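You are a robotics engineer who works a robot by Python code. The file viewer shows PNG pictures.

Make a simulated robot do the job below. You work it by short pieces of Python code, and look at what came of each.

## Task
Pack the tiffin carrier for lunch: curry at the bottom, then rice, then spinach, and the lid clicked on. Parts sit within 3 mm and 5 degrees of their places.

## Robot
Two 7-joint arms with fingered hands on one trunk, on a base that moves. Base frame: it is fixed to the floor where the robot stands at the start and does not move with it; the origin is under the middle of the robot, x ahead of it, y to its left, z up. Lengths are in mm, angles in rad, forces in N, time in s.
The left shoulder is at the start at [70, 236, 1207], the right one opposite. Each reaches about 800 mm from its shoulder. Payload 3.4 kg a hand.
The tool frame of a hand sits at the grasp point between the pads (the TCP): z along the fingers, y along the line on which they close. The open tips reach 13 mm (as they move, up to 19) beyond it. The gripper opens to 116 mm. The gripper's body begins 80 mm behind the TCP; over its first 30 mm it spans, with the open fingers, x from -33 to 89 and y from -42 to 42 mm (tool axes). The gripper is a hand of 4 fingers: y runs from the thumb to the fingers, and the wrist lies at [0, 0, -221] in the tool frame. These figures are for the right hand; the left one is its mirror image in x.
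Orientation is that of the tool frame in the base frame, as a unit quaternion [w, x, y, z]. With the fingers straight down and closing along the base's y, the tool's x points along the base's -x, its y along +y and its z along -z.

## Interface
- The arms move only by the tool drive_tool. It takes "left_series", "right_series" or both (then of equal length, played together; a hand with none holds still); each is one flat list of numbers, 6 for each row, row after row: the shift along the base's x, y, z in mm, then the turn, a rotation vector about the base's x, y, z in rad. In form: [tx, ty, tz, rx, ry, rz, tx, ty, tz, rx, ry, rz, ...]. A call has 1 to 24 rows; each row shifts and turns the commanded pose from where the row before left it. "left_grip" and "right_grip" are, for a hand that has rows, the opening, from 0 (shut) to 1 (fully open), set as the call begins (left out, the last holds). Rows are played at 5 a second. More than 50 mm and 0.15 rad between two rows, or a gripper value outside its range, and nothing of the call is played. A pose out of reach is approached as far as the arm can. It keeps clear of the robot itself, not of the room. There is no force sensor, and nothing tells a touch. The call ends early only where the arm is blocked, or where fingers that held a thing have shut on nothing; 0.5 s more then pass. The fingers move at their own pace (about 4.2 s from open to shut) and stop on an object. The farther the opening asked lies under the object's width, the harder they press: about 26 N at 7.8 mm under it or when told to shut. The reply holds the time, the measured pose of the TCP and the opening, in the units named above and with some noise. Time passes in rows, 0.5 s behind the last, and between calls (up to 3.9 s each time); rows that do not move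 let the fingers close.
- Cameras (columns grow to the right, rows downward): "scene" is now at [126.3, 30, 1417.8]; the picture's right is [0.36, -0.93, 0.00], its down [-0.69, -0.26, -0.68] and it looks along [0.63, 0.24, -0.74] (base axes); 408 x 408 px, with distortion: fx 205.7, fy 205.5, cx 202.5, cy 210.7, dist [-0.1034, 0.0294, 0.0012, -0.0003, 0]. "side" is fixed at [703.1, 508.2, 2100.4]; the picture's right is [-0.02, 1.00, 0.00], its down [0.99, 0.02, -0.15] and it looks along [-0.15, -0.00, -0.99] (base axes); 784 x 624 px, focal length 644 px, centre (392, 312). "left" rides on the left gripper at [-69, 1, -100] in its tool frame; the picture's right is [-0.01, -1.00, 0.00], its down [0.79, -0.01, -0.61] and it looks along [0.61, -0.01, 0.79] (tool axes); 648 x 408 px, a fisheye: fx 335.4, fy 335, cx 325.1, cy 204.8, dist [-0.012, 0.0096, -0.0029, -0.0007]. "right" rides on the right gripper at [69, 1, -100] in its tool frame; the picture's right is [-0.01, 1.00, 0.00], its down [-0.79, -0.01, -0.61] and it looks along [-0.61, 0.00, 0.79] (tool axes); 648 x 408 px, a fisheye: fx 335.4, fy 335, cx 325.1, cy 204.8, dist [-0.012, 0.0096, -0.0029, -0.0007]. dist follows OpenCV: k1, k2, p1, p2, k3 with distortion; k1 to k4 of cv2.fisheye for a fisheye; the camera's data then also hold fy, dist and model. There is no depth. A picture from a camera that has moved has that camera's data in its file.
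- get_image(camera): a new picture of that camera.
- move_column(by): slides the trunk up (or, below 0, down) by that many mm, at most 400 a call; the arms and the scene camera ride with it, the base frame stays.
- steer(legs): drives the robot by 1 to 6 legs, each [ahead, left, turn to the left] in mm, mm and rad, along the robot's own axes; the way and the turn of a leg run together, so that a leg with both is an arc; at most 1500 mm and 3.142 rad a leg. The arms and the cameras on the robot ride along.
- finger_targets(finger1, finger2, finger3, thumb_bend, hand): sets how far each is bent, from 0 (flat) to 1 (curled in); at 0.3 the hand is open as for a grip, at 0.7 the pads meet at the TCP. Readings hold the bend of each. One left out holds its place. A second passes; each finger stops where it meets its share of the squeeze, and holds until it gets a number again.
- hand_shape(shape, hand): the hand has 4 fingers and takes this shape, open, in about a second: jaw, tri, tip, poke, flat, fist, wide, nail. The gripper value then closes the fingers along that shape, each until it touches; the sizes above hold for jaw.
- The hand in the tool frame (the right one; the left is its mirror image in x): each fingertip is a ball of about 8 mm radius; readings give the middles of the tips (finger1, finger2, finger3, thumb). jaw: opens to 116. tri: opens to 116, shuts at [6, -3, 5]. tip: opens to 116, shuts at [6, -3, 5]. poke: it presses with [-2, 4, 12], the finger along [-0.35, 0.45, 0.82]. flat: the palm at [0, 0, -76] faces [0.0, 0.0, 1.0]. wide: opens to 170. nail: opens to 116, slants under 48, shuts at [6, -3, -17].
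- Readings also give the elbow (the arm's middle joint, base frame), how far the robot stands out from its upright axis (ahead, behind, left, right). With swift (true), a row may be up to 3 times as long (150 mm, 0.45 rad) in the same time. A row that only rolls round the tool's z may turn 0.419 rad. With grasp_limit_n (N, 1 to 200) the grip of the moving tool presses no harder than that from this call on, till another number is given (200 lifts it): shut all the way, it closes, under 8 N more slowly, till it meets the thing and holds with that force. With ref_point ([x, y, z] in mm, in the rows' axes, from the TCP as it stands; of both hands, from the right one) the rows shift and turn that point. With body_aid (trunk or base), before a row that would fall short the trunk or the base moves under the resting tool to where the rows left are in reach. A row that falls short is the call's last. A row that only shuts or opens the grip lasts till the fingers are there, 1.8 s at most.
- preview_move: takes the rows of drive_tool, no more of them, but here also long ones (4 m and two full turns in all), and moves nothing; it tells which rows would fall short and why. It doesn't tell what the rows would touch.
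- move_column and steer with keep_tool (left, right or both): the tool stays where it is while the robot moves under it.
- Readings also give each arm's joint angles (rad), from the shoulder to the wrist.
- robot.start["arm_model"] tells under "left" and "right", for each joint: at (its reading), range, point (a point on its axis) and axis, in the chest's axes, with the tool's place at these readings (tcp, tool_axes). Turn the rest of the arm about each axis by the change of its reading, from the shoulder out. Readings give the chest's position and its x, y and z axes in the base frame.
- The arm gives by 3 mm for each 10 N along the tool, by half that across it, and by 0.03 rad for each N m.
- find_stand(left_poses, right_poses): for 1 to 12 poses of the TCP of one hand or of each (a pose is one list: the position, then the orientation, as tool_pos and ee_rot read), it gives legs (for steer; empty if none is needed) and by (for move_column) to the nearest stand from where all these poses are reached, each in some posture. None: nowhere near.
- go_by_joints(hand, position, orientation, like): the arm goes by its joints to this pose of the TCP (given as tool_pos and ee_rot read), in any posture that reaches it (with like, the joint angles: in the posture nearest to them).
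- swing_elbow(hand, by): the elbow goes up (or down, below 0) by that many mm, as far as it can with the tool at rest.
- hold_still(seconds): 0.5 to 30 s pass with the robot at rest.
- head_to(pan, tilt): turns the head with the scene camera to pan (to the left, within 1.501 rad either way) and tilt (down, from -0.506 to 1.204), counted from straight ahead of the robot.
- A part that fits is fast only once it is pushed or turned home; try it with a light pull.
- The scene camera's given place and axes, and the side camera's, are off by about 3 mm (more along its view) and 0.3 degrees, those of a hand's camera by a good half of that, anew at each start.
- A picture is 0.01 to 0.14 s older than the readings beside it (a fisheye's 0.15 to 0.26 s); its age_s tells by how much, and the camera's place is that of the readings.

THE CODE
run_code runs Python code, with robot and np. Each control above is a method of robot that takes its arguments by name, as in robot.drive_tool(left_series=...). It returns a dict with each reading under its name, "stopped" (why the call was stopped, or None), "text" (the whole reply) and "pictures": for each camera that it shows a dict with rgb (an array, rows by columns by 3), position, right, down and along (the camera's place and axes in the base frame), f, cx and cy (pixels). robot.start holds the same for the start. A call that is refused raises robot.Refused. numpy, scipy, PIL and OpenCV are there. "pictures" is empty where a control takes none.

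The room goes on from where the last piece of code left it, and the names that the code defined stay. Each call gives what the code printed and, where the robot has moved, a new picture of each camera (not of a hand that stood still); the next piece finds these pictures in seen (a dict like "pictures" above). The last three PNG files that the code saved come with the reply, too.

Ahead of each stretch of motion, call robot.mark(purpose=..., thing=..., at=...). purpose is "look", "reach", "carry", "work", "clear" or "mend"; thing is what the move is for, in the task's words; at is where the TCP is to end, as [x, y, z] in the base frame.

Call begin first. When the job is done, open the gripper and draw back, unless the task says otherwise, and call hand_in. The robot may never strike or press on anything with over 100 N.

Request:
begin()

```text
The code runs in /workdir/runs/start0.
clock: 0.0
left_tool_pos: [316.8, 303.2, 1177.6]
left_ee_rot: [0.0, 0.0, 1.0, -0.001]
left_width: 115.8
left_shape: jaw
left_bend: [0.3, 0.3, 0.3, 0.3]
left_fingertips: [[-19.3, 66.0, 4.4], [19.5, 65.8, 5.4], [19.3, -66.6, 4.9], [-19.1, -66.4, 5.5]]
left_joint angles: [0.23, 2.093, 0.281, 2.182, -0.85, 1.663, -0.911]
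left_elbow: [66.2, 468.1, 1352.7]
right_tool_pos: [284.7, 23.1, 1209.7]
right_ee_rot: [-0.001, 0.0, 1.0, -0.001]
right_width: 116.1
right_shape: jaw
right_bend: [0.3, 0.3, 0.3, 0.3]
right_fingertips: [[18.9, 66.4, 4.9], [-19.1, 66.1, 4.9], [-18.9, -65.6, 5.0], [18.5, -66.0, 4.9]]
right_joint angles: [2.564, 0.255, -1.737, 1.808, -0.614, 1.494, 2.998]
right_elbow: [221.0, -275.5, 1429.0]
trunk travel left (down, up): [-713.0, 227.0]
robot x, y, heading: [-0.4, -4.9, -0.001]
stands out: [412.0, 263.0, 548.0, 329.0]
chest position: [1.9, 0.9, 1207.1]
chest axes: [[1.0, 0.0, -0.0016], [0.0, 1.0, -0.0012], [0.0016, 0.0012, 1.0]]
head pan, tilt: [0.367, 0.826]
at 0 s; pictures: scene, right, left, side
```

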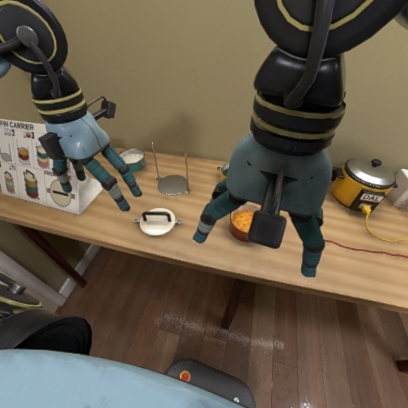

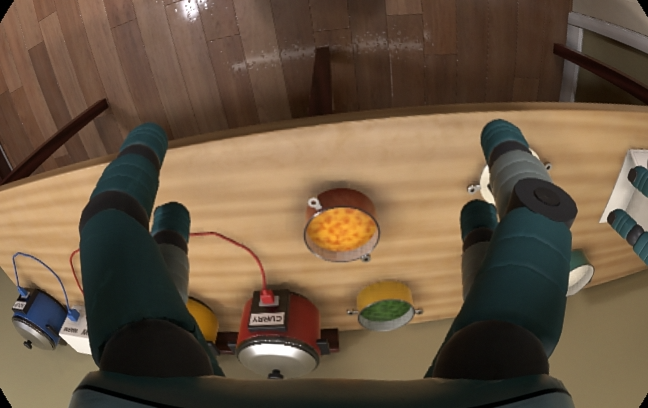

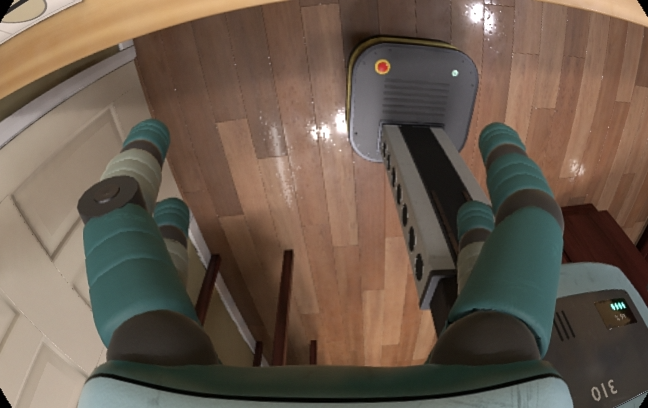

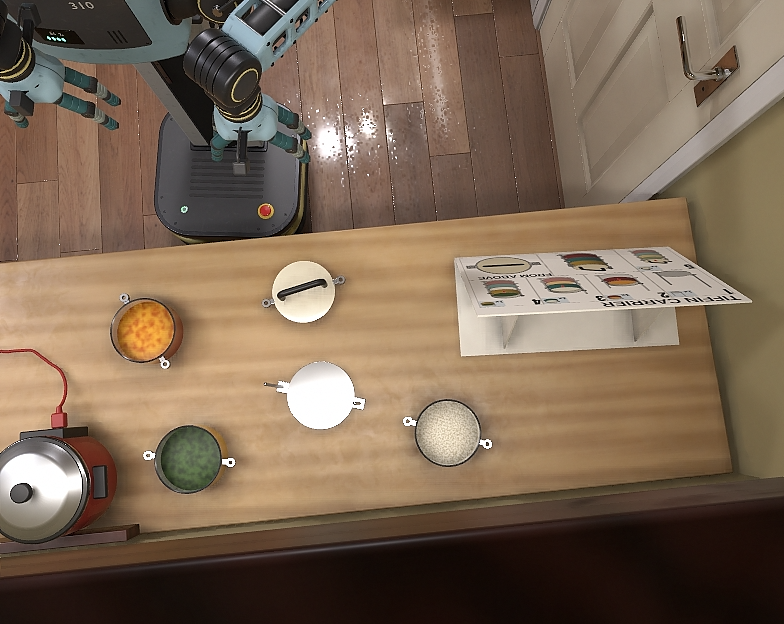

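```python
import cv2, json
from PIL import Image
print(robot.start.keys())
for k,p in robot.start['pictures'].items():
    print(k,{a:(b if a!='rgb' else b.shape) for a,b in p.items()})
print(robot.start['arm_model'])
def crop(p,x0,y0,x1,y1,s,name):
    im=p['rgb'] if isinstance(p,dict) else p
    c=cv2.resize(np.ascontiguousarray(im[y0:y1,x0:x1]),None,fx=s,fy=s,interpolation=cv2.INTER_CUBIC)
    Image.fromarray(c).save(name)
    return c
P0=robot.start['pictures']
crop(P0['side'],440,230,770,370,4,'a.png')
crop(P0['side'],90,240,510,510,3,'b.png')
crop(P0['scene'],0,100,280,270,5,'c.png')
```

```text
dict_keys(['stopped', 'text', 'clock', 'left_tool_pos', 'left_ee_rot', 'left_width', 'left_shape', 'left_bend', 'left_fingertips', 'left_joint angles', 'left_elbow', 'right_tool_pos', 'right_ee_rot', 'right_width', 'right_shape', 'right_bend', 'right_fingertips', 'right_joint angles', 'right_elbow', 'trunk travel left (down, up)', 'robot x, y, heading', 'stands out', 'chest position', 'chest axes', 'head pan, tilt', 'pictures', 'arm_model'])
scene {'position': array([ 126.3,   30. , 1417.8]), 'right': array([ 3.576e-01, -9.339e-01,  6.000e-04]), 'down': array([-0.6875, -0.2637, -0.6766]), 'along': array([ 0.632 ,  0.2416, -0.7363]), 'f': 205.7, 'cx': 202.5, 'cy': 210.7, 'fy': 205.5, 'dist': array([-0.1034,  0.0294,  0.0012, -0.0003,  0.    ]), 'model': 'radial', 'age_s': 0.088, 'rgb': (408, 408, 3)}
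right {'position': array([ 215.6,   25.4, 1309.6]), 'right': array([ 0.0088,  1.    , -0.002 ]), 'down': array([ 0.7955, -0.0058,  0.606 ]), 'along': array([ 0.606 , -0.0069, -0.7956]), 'f': 335.4, 'cx': 325.1, 'cy': 204.8, 'fy': 335.0, 'dist': array([-0.012 ,  0.0096, -0.0029, -0.0007]), 'model': 'fisheye', 'age_s': 0.197, 'rgb': (408, 648, 3)}
left {'position': array([ 384.4,  305.2, 1278.5]), 'right': array([ 0.0081, -1.    ,  0.0014]), 'down': array([-0.7937, -0.0055,  0.6084]), 'along': array([-0.6083, -0.0061, -0.7937]), 'f': 335.4, 'cx': 325.1, 'cy': 204.8, 'fy': 335.0, 'dist': array([-0.012 ,  0.0096, -0.0029, -0.0007]), 'model': 'fisheye', 'age_s': 0.176, 'rgb': (408, 648, 3)}
side {'position': array([ 703.1,  508.2, 2100.4]), 'right': array([-0.0199,  0.9998,  0.    ]), 'down': array([ 0.9891,  0.0197, -0.1462]), 'along': array([-0.1462, -0.0029, -0.9893]), 'f': 643.5, 'cx': 392.0, 'cy': 312.0, 'age_s': 0.096, 'rgb': (624, 784, 3)}
{'left': {'at': [0.23126, 2.093, 0.2803, 2.18079, -0.84963, 1.66382, -0.91141], 'range': [[-1.15192, 2.96706], [-0.40143, 2.56563], [-2.56563, 2.56563], [0.03491, 2.51327], [-2.86234, 2.86234], [-2.00713, 2.00713], [-3.00197, 3.00197]], 'point': [[68.1, 167.7, 0.4], [68.1, 234.6, 0.5], [58.7, 305.7, 40.4], [61.9, 467.6, 146.5], [150.0, 426.4, 174.6], [312.4, 300.6, 194.0], [312.6, 300.6, 139.0]], 'axis': [[0.0, -1.0, -0.0012], [0.973, -0.0003, 0.2307], [0.1151, -0.8661, -0.4864], [0.4613, 0.4802, -0.746], [-0.787, 0.6098, -0.0941], [0.6123, 0.7906, 0.0025], [-0.0025, -0.0012, 1.0]], 'slides': [False, False, False, False, False, False, False], 'tcp': [313.0, 300.8, -27.4], 'tool_axes': [[-1.0, -0.0004, -0.0025], [-0.0004, 1.0, 0.0012], [0.0025, 0.0012, -1.0]]}, 'right': {'at': [2.56302, 0.25412, -1.73748, 1.80781, -0.61401, 1.49383, 2.99813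], 'range': [[-1.15192, 2.96706], [-0.40143, 2.56563], [-2.56563, 2.56563], [0.03491, 2.51327], [-2.86234, 2.86234], [-2.00713, 2.00713], [-3.00197, 3.00197]], 'point': [[68.1, -170.6, 0.0], [68.1, -237.5, -0.1], [111.4, -258.2, 66.4], [220.4, -279.2, 225.1], [250.8, -184.0, 241.2], [280.2, 19.7, 225.7], [280.3, 19.8, 170.7]], 'axis': [[0.0, -1.0, -0.0012], [0.8381, 0.0007, -0.5455], [0.528, -0.2524, 0.8109], [-0.8038, 0.1598, 0.5731], [0.1426, 0.9869, -0.0752], [-0.9897, 0.1429, -0.0018], [0.002, 0.0014, -1.0]], 'slides': [False, False, False, False, False, False, False], 'tcp': [280.7, 20.0, 4.2], 'tool_axes': [[-1.0, 0.0, -0.002], [0.0, 1.0, 0.0014], [0.002, 0.0014, -1.0]]}}
at 0 s; pictures: a.png, b.png, c.png
```

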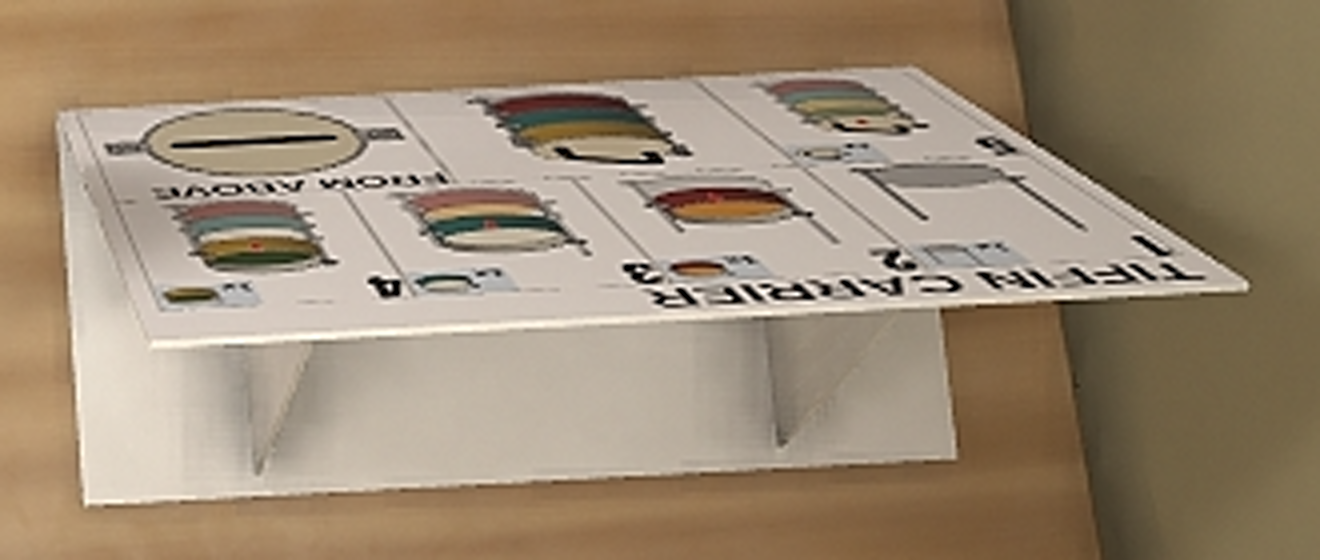

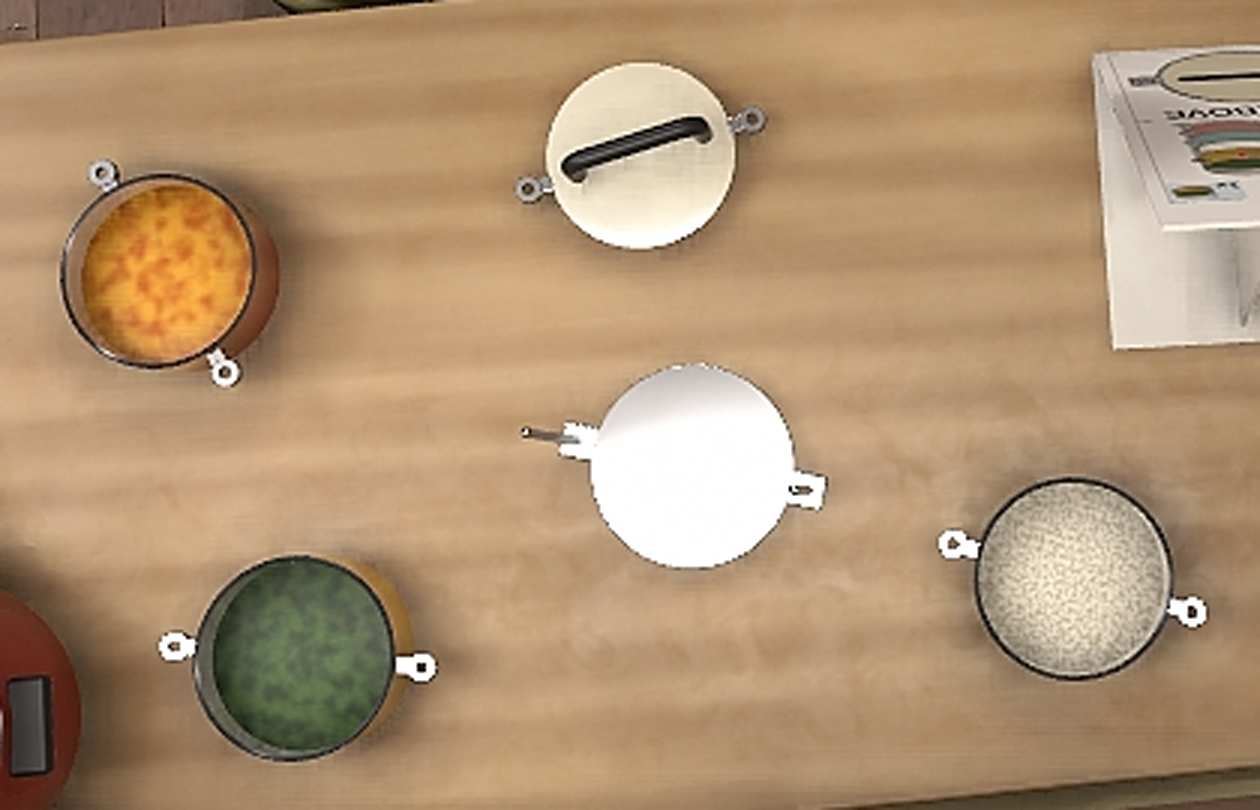

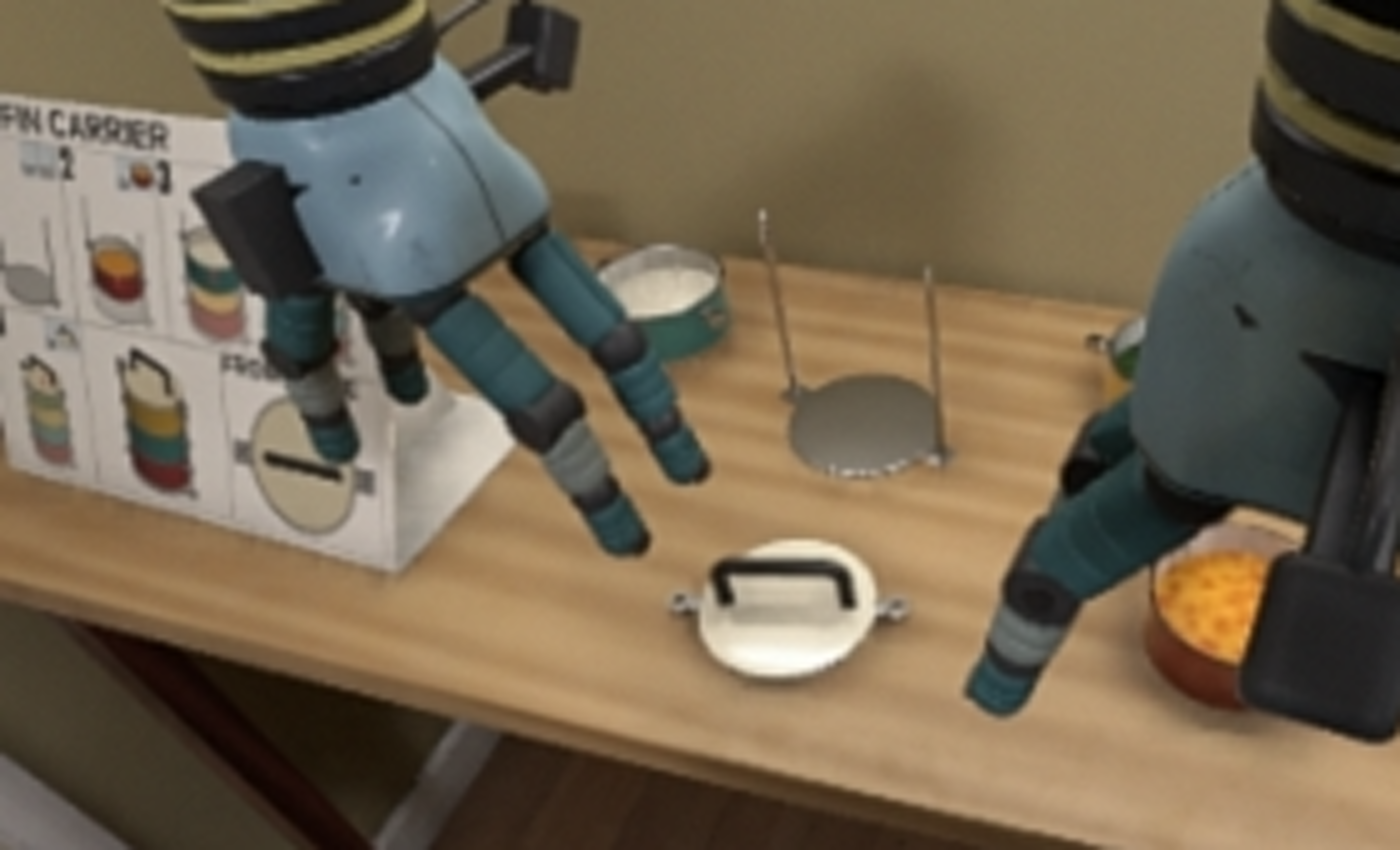

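```python
from scipy.spatial.transform import Rotation as Rot
from scipy.optimize import least_squares
def camR(p):
    R=np.array([p['right'],p['down'],p['along']],float)
    u,s,vt=np.linalg.svd(R); return u@vt
def proj(p,X):
    X=np.atleast_2d(np.array(X,float)); c=(X-np.array(p['position']))@camR(p).T
    fx=p['f']; fy=p.get('fy',fx); m=p.get('model')
    if m=='fisheye':
        r=np.hypot(c[:,0],c[:,1]); th=np.arctan2(r,c[:,2]); k=p['dist']
        td=th*(1+k[0]*th**2+k[1]*th**4+k[2]*th**6+k[3]*th**8)
        x=c[:,0]/np.maximum(r,1e-9)*td; y=c[:,1]/np.maximum(r,1e-9)*td
    else:
        x=c[:,0]/c[:,2]; y=c[:,1]/c[:,2]
        if m=='radial':
            k1,k2,p1,p2,k3=p['dist']; r2=x*x+y*y; d=1+k1*r2+k2*r2**2+k3*r2**3
            x,y=x*d+2*p1*x*y+p2*(r2+2*x*x), y*d+p1*(r2+2*y*y)+2*p2*x*y
    return np.stack([fx*x+p['cx'],fy*y+p['cy']],1)
def ray(p,uv):
    fx=p['f']; fy=p.get('fy',fx); m=p.get('model')
    K=np.array([[fx,0,p['cx']],[0,fy,p['cy']],[0,0,1.]])
    uv=np.array(uv,float).reshape(1,1,2)
    if m=='fisheye':
        x=(uv[0,0,0]-p['cx'])/fx; y=(uv[0,0,1]-p['cy'])/fy; td=np.hypot(x,y); k=p['dist']; th=td
        for i in range(30): th=td/(1+k[0]*th**2+k[1]*th**4+k[2]*th**6+k[3]*th**8)
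        d=np.array([np.sin(th)*x/max(td,1e-9),np.sin(th)*y/max(td,1e-9),np.cos(th)])
    elif m=='radial':
        n=cv2.undistortPointsIter(uv,K,np.array(p['dist']),None,None,(3,100,1e-9))[0,0]; d=np.array([n[0],n[1],1])
    else: d=np.array([(uv[0,0,0]-p['cx'])/fx,(uv[0,0,1]-p['cy'])/fy,1])
    d=camR(p).T@d; return np.array(p['position'],float), d/np.linalg.norm(d)
def onz(p,uv,z):
    o,d=ray(p,uv); return o+d*(z-o[2])/d[2]
def tri(obs):
    A=np.zeros((3,3));b=np.zeros(3)
    for p,uv in obs:
        o,d=ray(p,uv); M=np.eye(3)-np.outer(d,d); A+=M;b+=M@o
    X=np.linalg.solve(A,b)
    return X,[np.round(proj(p,X)[0]-uv,2) for p,uv in obs]
def avg(cam,n=6):
    ps=[robot.get_image(camera=cam)['pictures'][cam] for i in range(n)]
    p=dict(ps[-1]); a=np.mean([q['rgb'].astype(float) for q in ps],0)
    p['rgb']=np.clip(a+.5,0,255).astype(np.uint8); p['frgb']=a
    for k in ['position','right','down','along']: p[k]=np.mean([q[k] for q in ps],0)
    return p
np.set_printoptions(precision=3,suppress=True,linewidth=150)
import time
t=time.time()
A0={c:avg(c,8) for c in ['side','scene','right']}
print(time.time()-t)
r=robot.get_image(camera='side'); print(r['text'])
for c in A0: print(c,[A0[c][k] for k in ['position','right','down','along']])
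src=np.float32([[440+1248/4,230+286/4],[440+152/4,230+343/4],[440+58/4,230+110/4],[440+915/4,230+68/4]])
dst=np.float32([[0,0],[1400,0],[1400,1000],[0,1000]])
H=cv2.getPerspectiveTransform(src,dst)
Image.fromarray(cv2.warpPerspective(A0['side']['rgb'],H,(1400,1000),flags=cv2.INTER_CUBIC)).save('a.png')
crop(A0['right'],280,130,620,350,4,'b.png')
crop(A0['scene'],110,130,270,250,8,'c.png')
```

```text
10.24699592590332
taken
side [array([ 703.1,  508.2, 2100.4]), array([-0.02,  1.  ,  0.  ]), array([ 0.989,  0.02 , -0.146]), array([-0.146, -0.003, -0.989])]
scene [array([ 126.3,   30. , 1417.8]), array([ 0.358, -0.934,  0.001]), array([-0.688, -0.264, -0.677]), array([ 0.632,  0.242, -0.736])]
right [array([ 215.6,   25.4, 1309.6]), array([ 0.009,  1.   , -0.002]), array([ 0.795, -0.006,  0.606]), array([ 0.606, -0.007, -0.796])]
at 0 s; pictures: a.png, b.png, c.png
```

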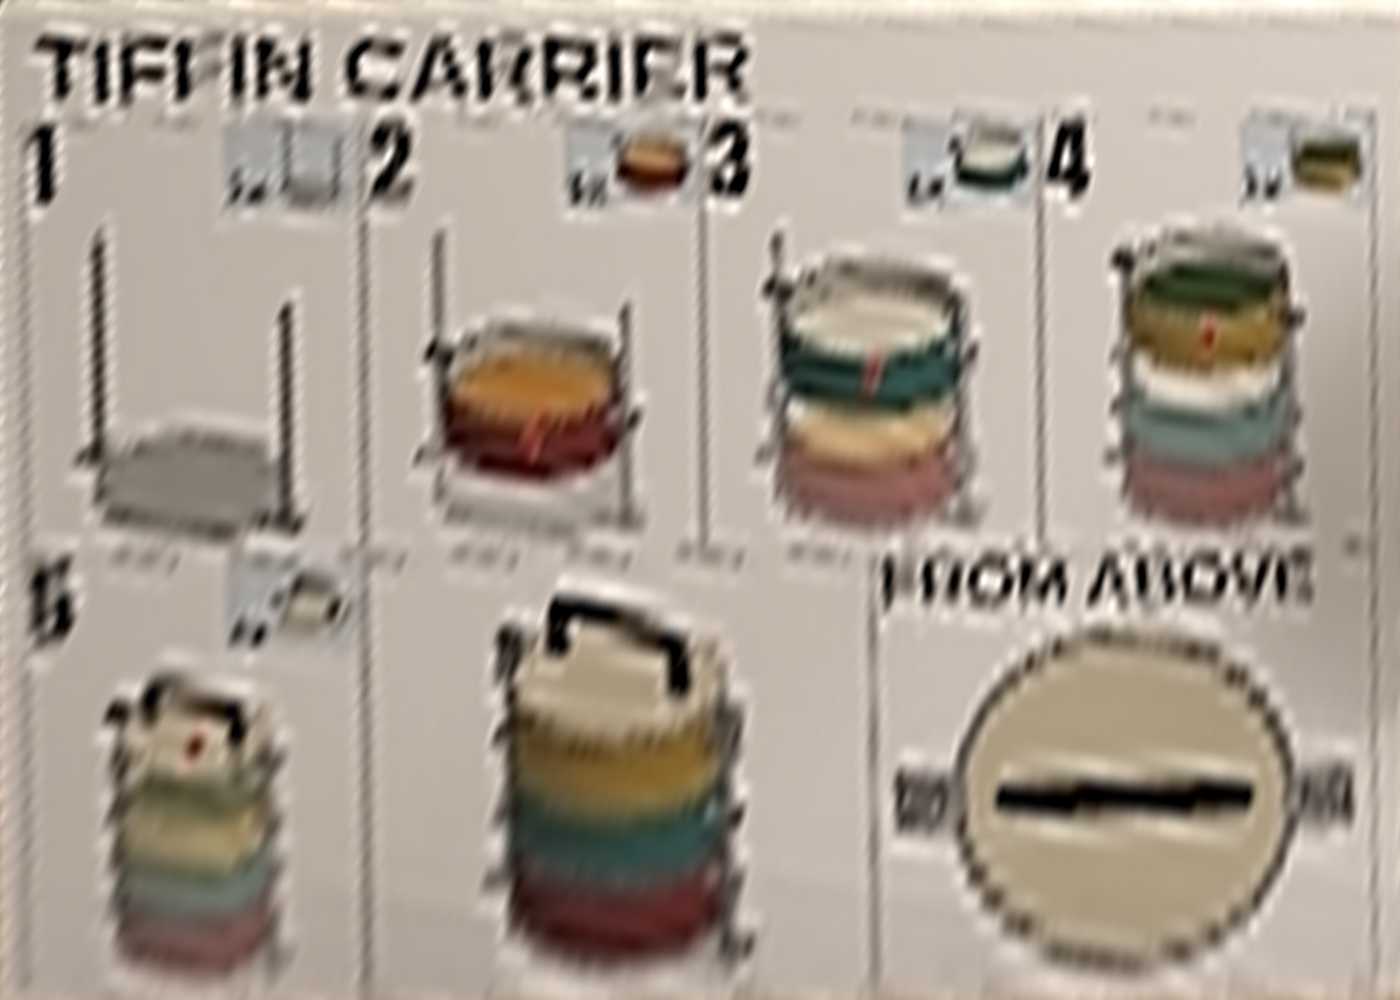

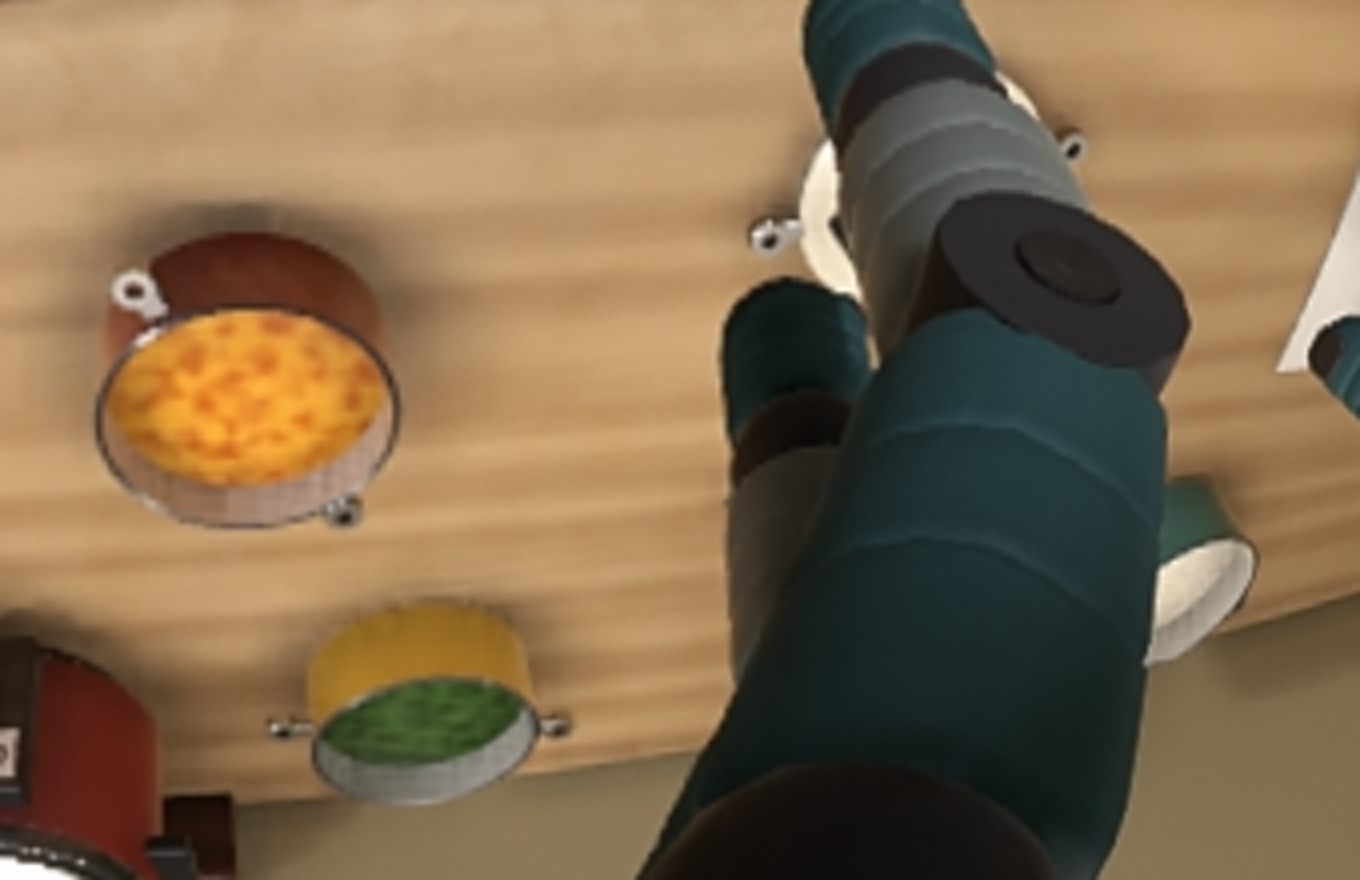

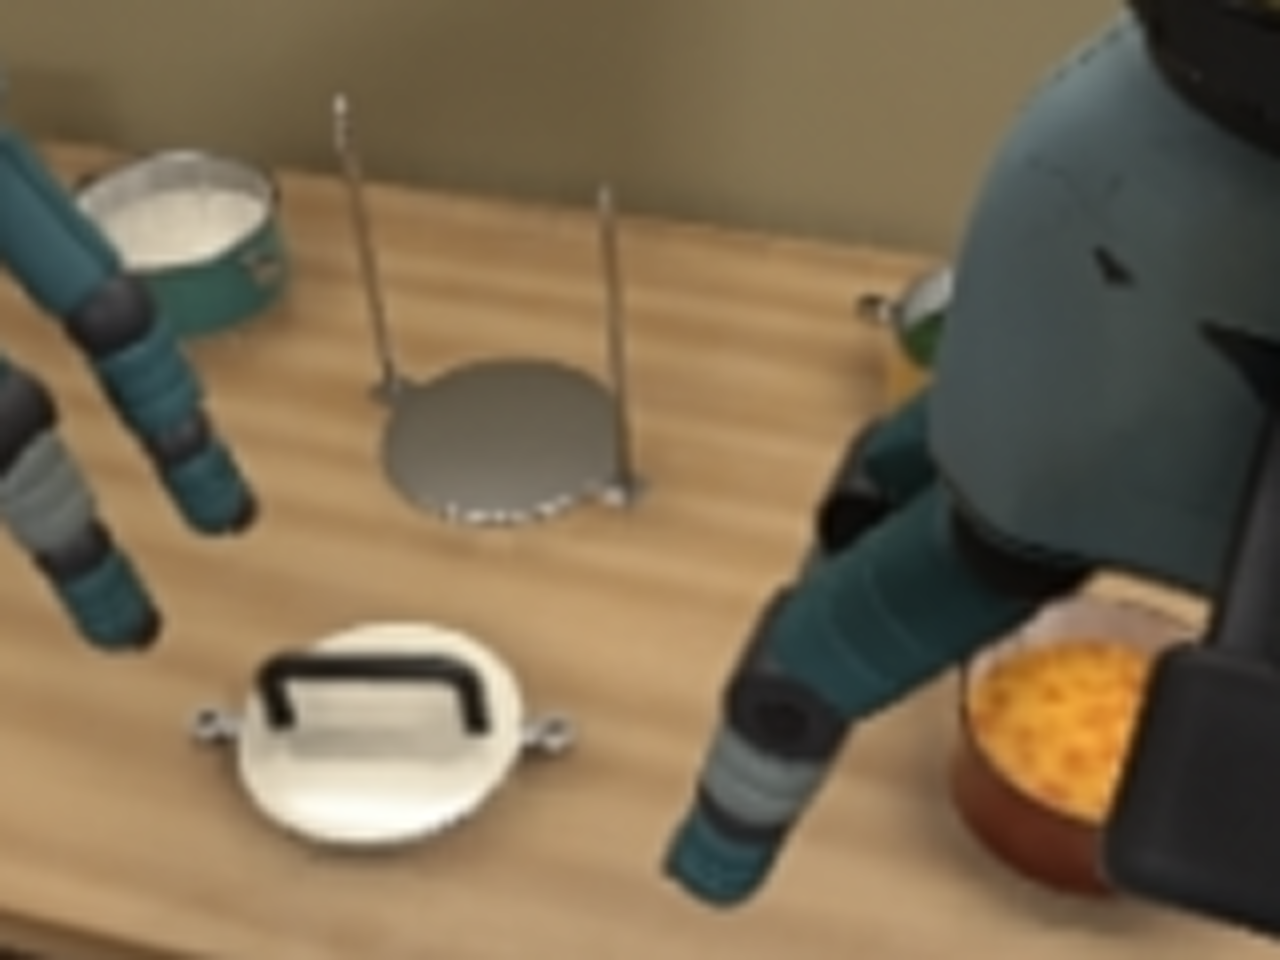

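```python
def grid(p,x0,y0,x1,y1,s,step=10,pts=None):
    im=p['rgb'] if isinstance(p,dict) else p
    c=cv2.resize(np.ascontiguousarray(im[y0:y1,x0:x1]),None,fx=s,fy=s,interpolation=cv2.INTER_CUBIC)
    for x in range((x0//step+1)*step,x1,step):
        X=int((x-x0+.5)*s); cv2.line(c,(X,0),(X,10),(0,0,255),1); cv2.putText(c,str(x),(X-12,22),0,.4,(0,0,255),1)
    for y in range((y0//step+1)*step,y1,step):
        Y=int((y-y0+.5)*s); cv2.line(c,(0,Y),(10,Y),(0,0,255),1); cv2.putText(c,str(y),(12,Y+4),0,.4,(0,0,255),1)
    if pts is not None:
        for q in pts:
            cv2.circle(c,(int(round((q[0]-x0+.5)*s-.5)),int(round((q[1]-y0+.5)*s-.5))),1,(255,0,255),-1)
    return c
def sv(c,n): Image.fromarray(c).save(n)
S=A0['side']
sv(np.hstack([grid(S,100,285,195,375,8),grid(S,255,250,350,340,8)]),'a.png')
sv(np.hstack([grid(S,138,415,242,505,7),grid(S,398,390,500,480,7)]),'b.png')
sv(grid(S,255,350,375,440,11),'c.png')
```

```text
at 0 s; pictures: a.png, b.png, c.png
```

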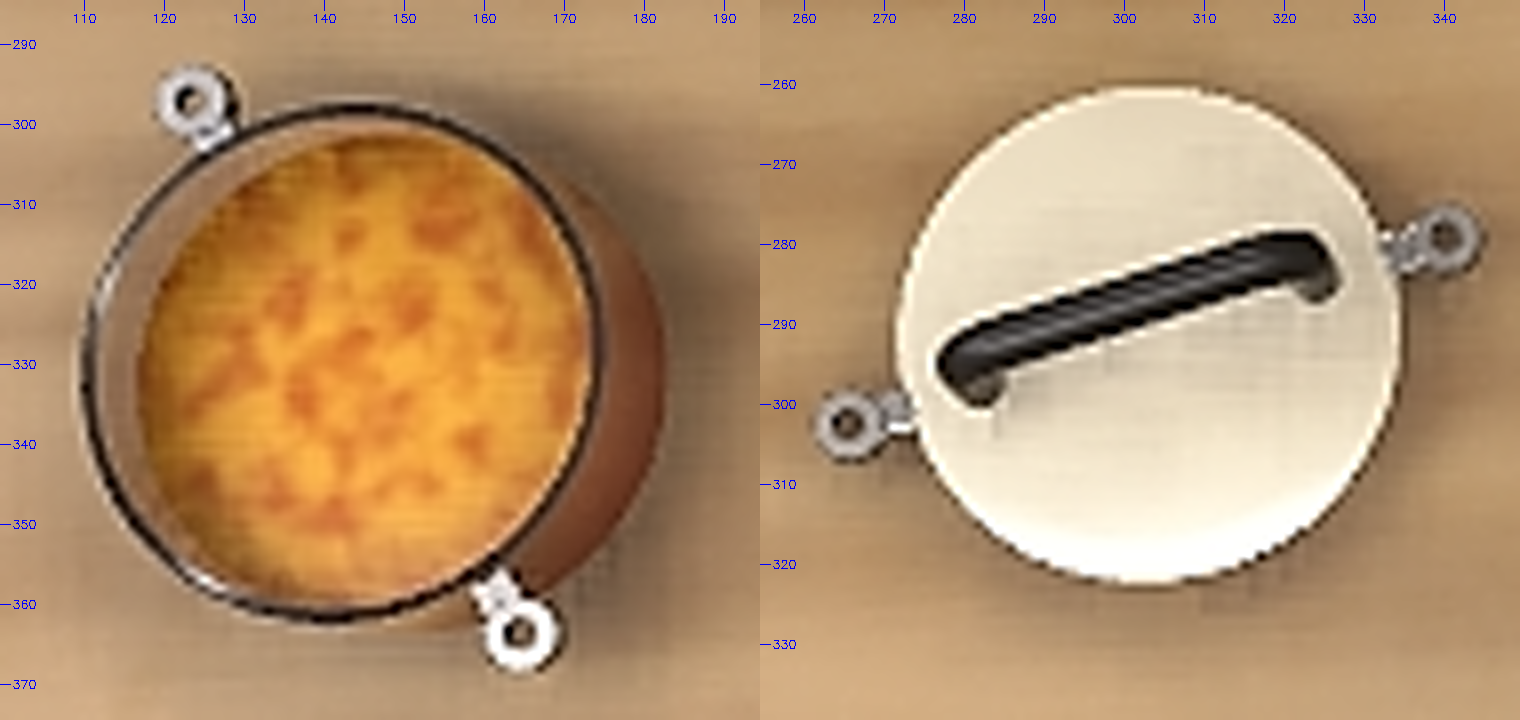

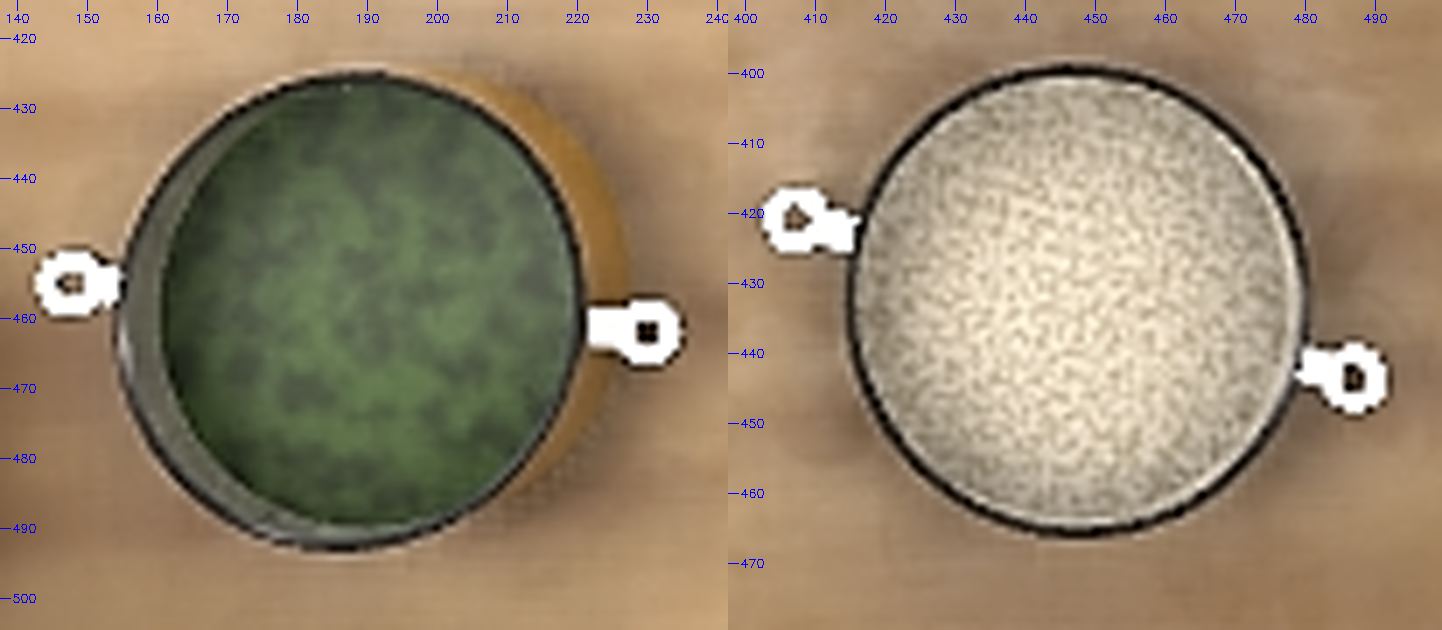

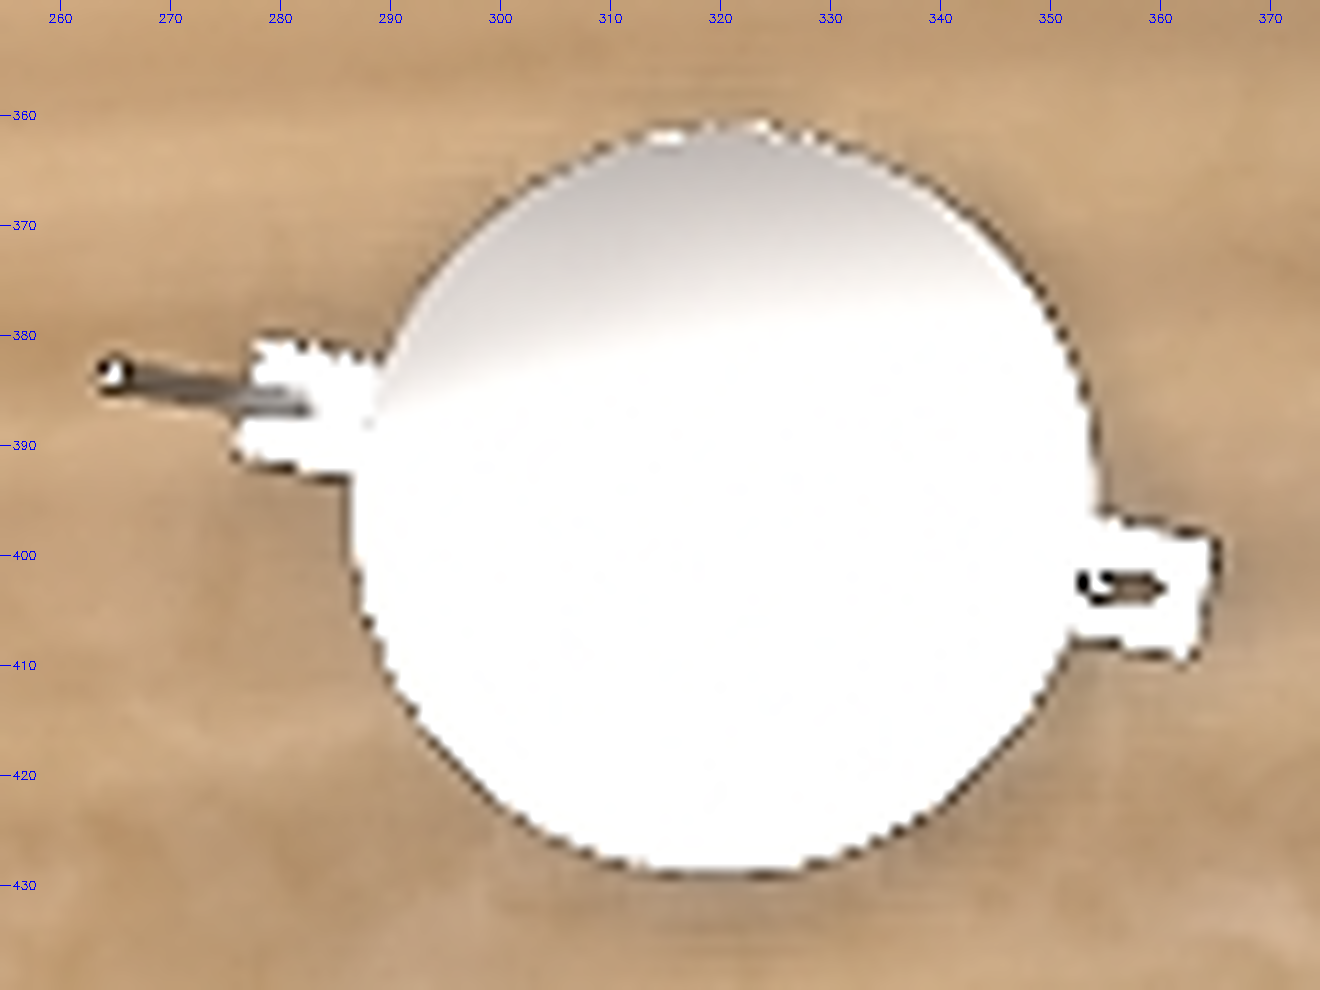

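```python
C=A0['scene'];Rr=A0['right']
F={'curA':[(S,(123.6,297.2)),(Rr,(312.8,202.3))],
'curB':[(S,(164.6,363.7)),(Rr,(365.3,257.5))],
'spiA':[(S,(147.7,455.1)),(Rr,(350.3,311.5))],
'spiB':[(S,(230.1,462.0)),(Rr,(418.5,310.8)),(C,(110+874/8-.5,130+306/8-.5))],
'lidA':[(S,(265.4,302.4)),(Rr,(471.5,189)),(C,(178.4,221.1))],
'lidB':[(S,(340.3,279.3)),(Rr,(547.5,166)),(C,(135.8,219.8))],
'topA':[(S,(264.9,383.5)),(C,(185.1,153.0))],
'topB':[(S,(354.4,402.6)),(C,(152.0,141.8))],
'botA':[(S,(281.5,386.4)),(C,(187.8,190.4))],
'botB':[(S,(359.1,403.0)),(C,(158.3,177.6))],
'ricA':[(S,(407.1,420.7)),(C,(110+263/8-.5,130+266/8-.5))]}
X0={}
for k,v in F.items():
    X,e=tri(v);X0[k]=X;print(k,X,e)
for a in ['cur','spi','lid','top','bot']:
    d=X0[a+'B']-X0[a+'A'];print(a,np.linalg.norm(d[:2]),np.degrees(np.arctan2(d[1],d[0])),(X0[a+'B']+X0[a+'A'])/2)
```

```text
curA [510.192   3.791 916.818] [array([ 0.14, -0.04]), array([-0.15,  0.08])]
curB [631.922  88.857 913.732] [array([ 0.59, -0.22]), array([-0.56,  0.32])]
spiA [797.108  70.244 912.554] [array([ 0.9 , -0.28]), array([-0.67,  0.36])]
spiB [806.702 218.71  913.258] [array([ 0.2 , -0.04]), array([-0.16,  0.97]), array([-0.12,  0.47])]
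lidA [509.349 262.633 885.02 ] [array([ 0.31, -0.21]), array([0.05, 0.61]), array([0.14, 0.24])]
lidB [461.334 403.776 883.768] [array([-0.02, -0.17]), array([-0.62,  1.19]), array([-0.49,  0.41])]
topA [ 669.3    300.272 1046.452] [array([-0.12,  0.07]), array([-0.06,  0.02])]
topB [ 697.622  446.365 1046.168] [array([-0.45,  0.33]), array([-0.24,  0.05])]
botA [668.659 299.059 879.471] [array([-0.03,  0.02]), array([-0.01,  0.  ])]
botB [696.651 446.437 881.471] [array([ 0.04, -0.03]), array([ 0.02, -0.  ])]
ricA [726.833 536.265 915.643] [array([ 0.09, -0.07]), array([ 0.05, -0.01])]
cur 148.50658284032042 34.94615352994078 [571.057  46.324 915.275]
spi 148.77661495383194 86.30271383140229 [801.905 144.477 912.906]
lid 149.0860393256038 108.78775249442201 [485.342 333.204 884.394]
top 148.81322996109668 79.0288680190951 [ 683.461  373.318 1046.31 ]
bot 150.01254466741582 79.2456482569398 [682.655 372.748 880.471]
at 0 s; pictures: none, as the robot has not moved
```

```python
from scipy.ndimage import map_coordinates, gaussian_filter
def circ(c,r,n=90,a0=0,a1=360):
    a=np.radians(np.linspace(a0,a1,n,endpoint=False)); return np.array(c,float)+np.stack([r*np.cos(a),r*np.sin(a),0*a],1)
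def gray(p): return (p['frgb'] if 'frgb' in p else p['rgb'].astype(float)).mean(2)
def ridge(p,uv,w=2.5,mode='dark',img=None):
    g=gray(p) if img is None else img; t=np.gradient(uv,axis=0); n=np.stack([t[:,1],-t[:,0]],1); n/=np.linalg.norm(n,axis=1)[:,None]
    s=np.arange(-w,w+.01,.1); out=[]
    for q,m in zip(uv,n):
        P=q+s[:,None]*m; v=map_coordinates(g,[P[:,1],P[:,0]],order=3,prefilter=False)
        i=np.argmin(v) if mode=='dark' else np.argmax(np.abs(np.gradient(v)))
        out.append(P[i])
    return np.array(out)
def fitc(p,uv,z):
    P=np.array([onz(p,q,z) for q in uv])[:,:2]
    r=least_squares(lambda x:np.linalg.norm(P-x[:2],axis=1)-x[2],[*P.mean(0),60],loss='soft_l1',f_scale=.3)
    return r.x,np.std(r.fun)
for nm,cu,rp in [('cur',(142.2,329.8),32),('spi',(187.3,458.8),33.2),('ric',(447.4,432.3),32.7)]:
    uv=circ((*cu,0),rp)[:,:2]; e=ridge(S,uv,3)
    for z in [922,926,930]: print(nm,z,fitc(S,e,z))
# right camera on the curry rim
for z in [922,926,930]:
    uv=proj(Rr,circ((571,46,927),59.5)); e=ridge(Rr,uv,2.5); print('R',z,fitc(Rr,e,z))
pts=np.vstack([circ((571,46,927),60),circ((571,46,876),60),circ((802,144.5,927),60),circ((802,144.5,876),60)])
sv(grid(Rr,290,175,440,345,7,pts=proj(Rr,pts)),'a.png')
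sv(grid(C,180,160,340,290,8,pts=proj(C,pts)),'b.png')
for nm,uv in [('edgeL',(686,198)),('edgeM',(300,236)),('edgeR',(0,263)),('backL',(732,472)),('backR',(140,530)),('cardFR',(454.5,257.5)),('cardFL',(668.5,247)),('cardBR',(461,356)),('cardBL',(679,344))]:
    print(nm,onz(S,uv,876))
for z in [1100,1130,1160,1190]: print(z,onz(S,(478,315.7),z),onz(S,(752,301.5),z),onz(C,(0,119),z),onz(C,(44,123.5),z))
print('leg',onz(C,(225,328),0),onz(Rr,(322,47),0), 'base front',onz(S,(230,238),250),onz(S,(230,238),150),onz(C,(215,370),250),onz(C,(215,370),150))
sv(grid(S,0,20,330,190,4),'c.png')
```

```text
cur 922 (array([571.115,  45.517,  58.771]), np.float64(1.294276558348455))
cur 926 (array([571.563,  47.088,  58.571]), np.float64(1.2898710276941578))
cur 930 (array([572.011,  48.658,  58.372]), np.float64(1.2854654927022895))
spi 922 (array([802.32 , 144.208,  58.421]), np.float64(1.9400059872497204))
spi 926 (array([801.983, 145.443,  58.223]), np.float64(1.9333779157891002))
spi 930 (array([801.646, 146.679,  58.025]), np.float64(1.9267496996352798))
ric 922 (array([746.153, 609.15 ,  58.747]), np.float64(0.2469073283904356))
ric 926 (array([746.007, 608.807,  58.547]), np.float64(0.2460652333577106))
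ric 930 (array([745.861, 608.465,  58.348]), np.float64(0.2452231570712994))
R 922 (array([571.359,  47.517,  58.979]), np.float64(2.236530283737997))
R 926 (array([567.687,  47.289,  58.371]), np.float64(2.213463408130201))
R 930 (array([564.016,  47.061,  57.763]), np.float64(2.190396949658435))
edgeL [ 283.052 1080.641  876.   ]
edgeM [375.399 321.552 876.   ]
edgeR [ 441.019 -259.709  876.   ]
backL [ 809.618 1141.227  876.   ]
backR [934.925  51.15  876.   ]
cardFR [412.465 624.181 876.   ]
cardFL [ 383.159 1041.822  876.   ]
cardBR [604.235 637.651 876.   ]
cardBL [ 573.017 1053.712  876.   ]
1100 [ 558.457  640.388 1100.   ] [ 527.268 1071.931 1100.   ] [ 584.726 1112.329 1100.   ] [ 609.772  874.013 1100.   ]
1130 [ 562.795  636.424 1130.   ] [ 532.54  1055.026 1130.   ] [ 541.451 1010.158 1130.   ] [ 564.133  794.339 1130.   ]
1160 [ 567.133  632.46  1160.   ] [ 537.813 1038.121 1160.   ] [ 498.176  907.987 1160.   ] [ 518.493  714.665 1160.   ]
1190 [ 571.47   628.496 1190.   ] [ 543.086 1021.215 1190.   ] [ 454.901  805.817 1190.   ] [ 472.854  634.991 1190.   ]
leg [460.276   5.702   0.   ] [452.244   8.84    0.   ] base front [218.056  19.423 250.   ] [191.843  -6.992 150.   ] [209.59   -1.316 250.   ] [216.722  -3.998 150.   ]
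at 0 s; pictures: a.png, b.png, c.png
```

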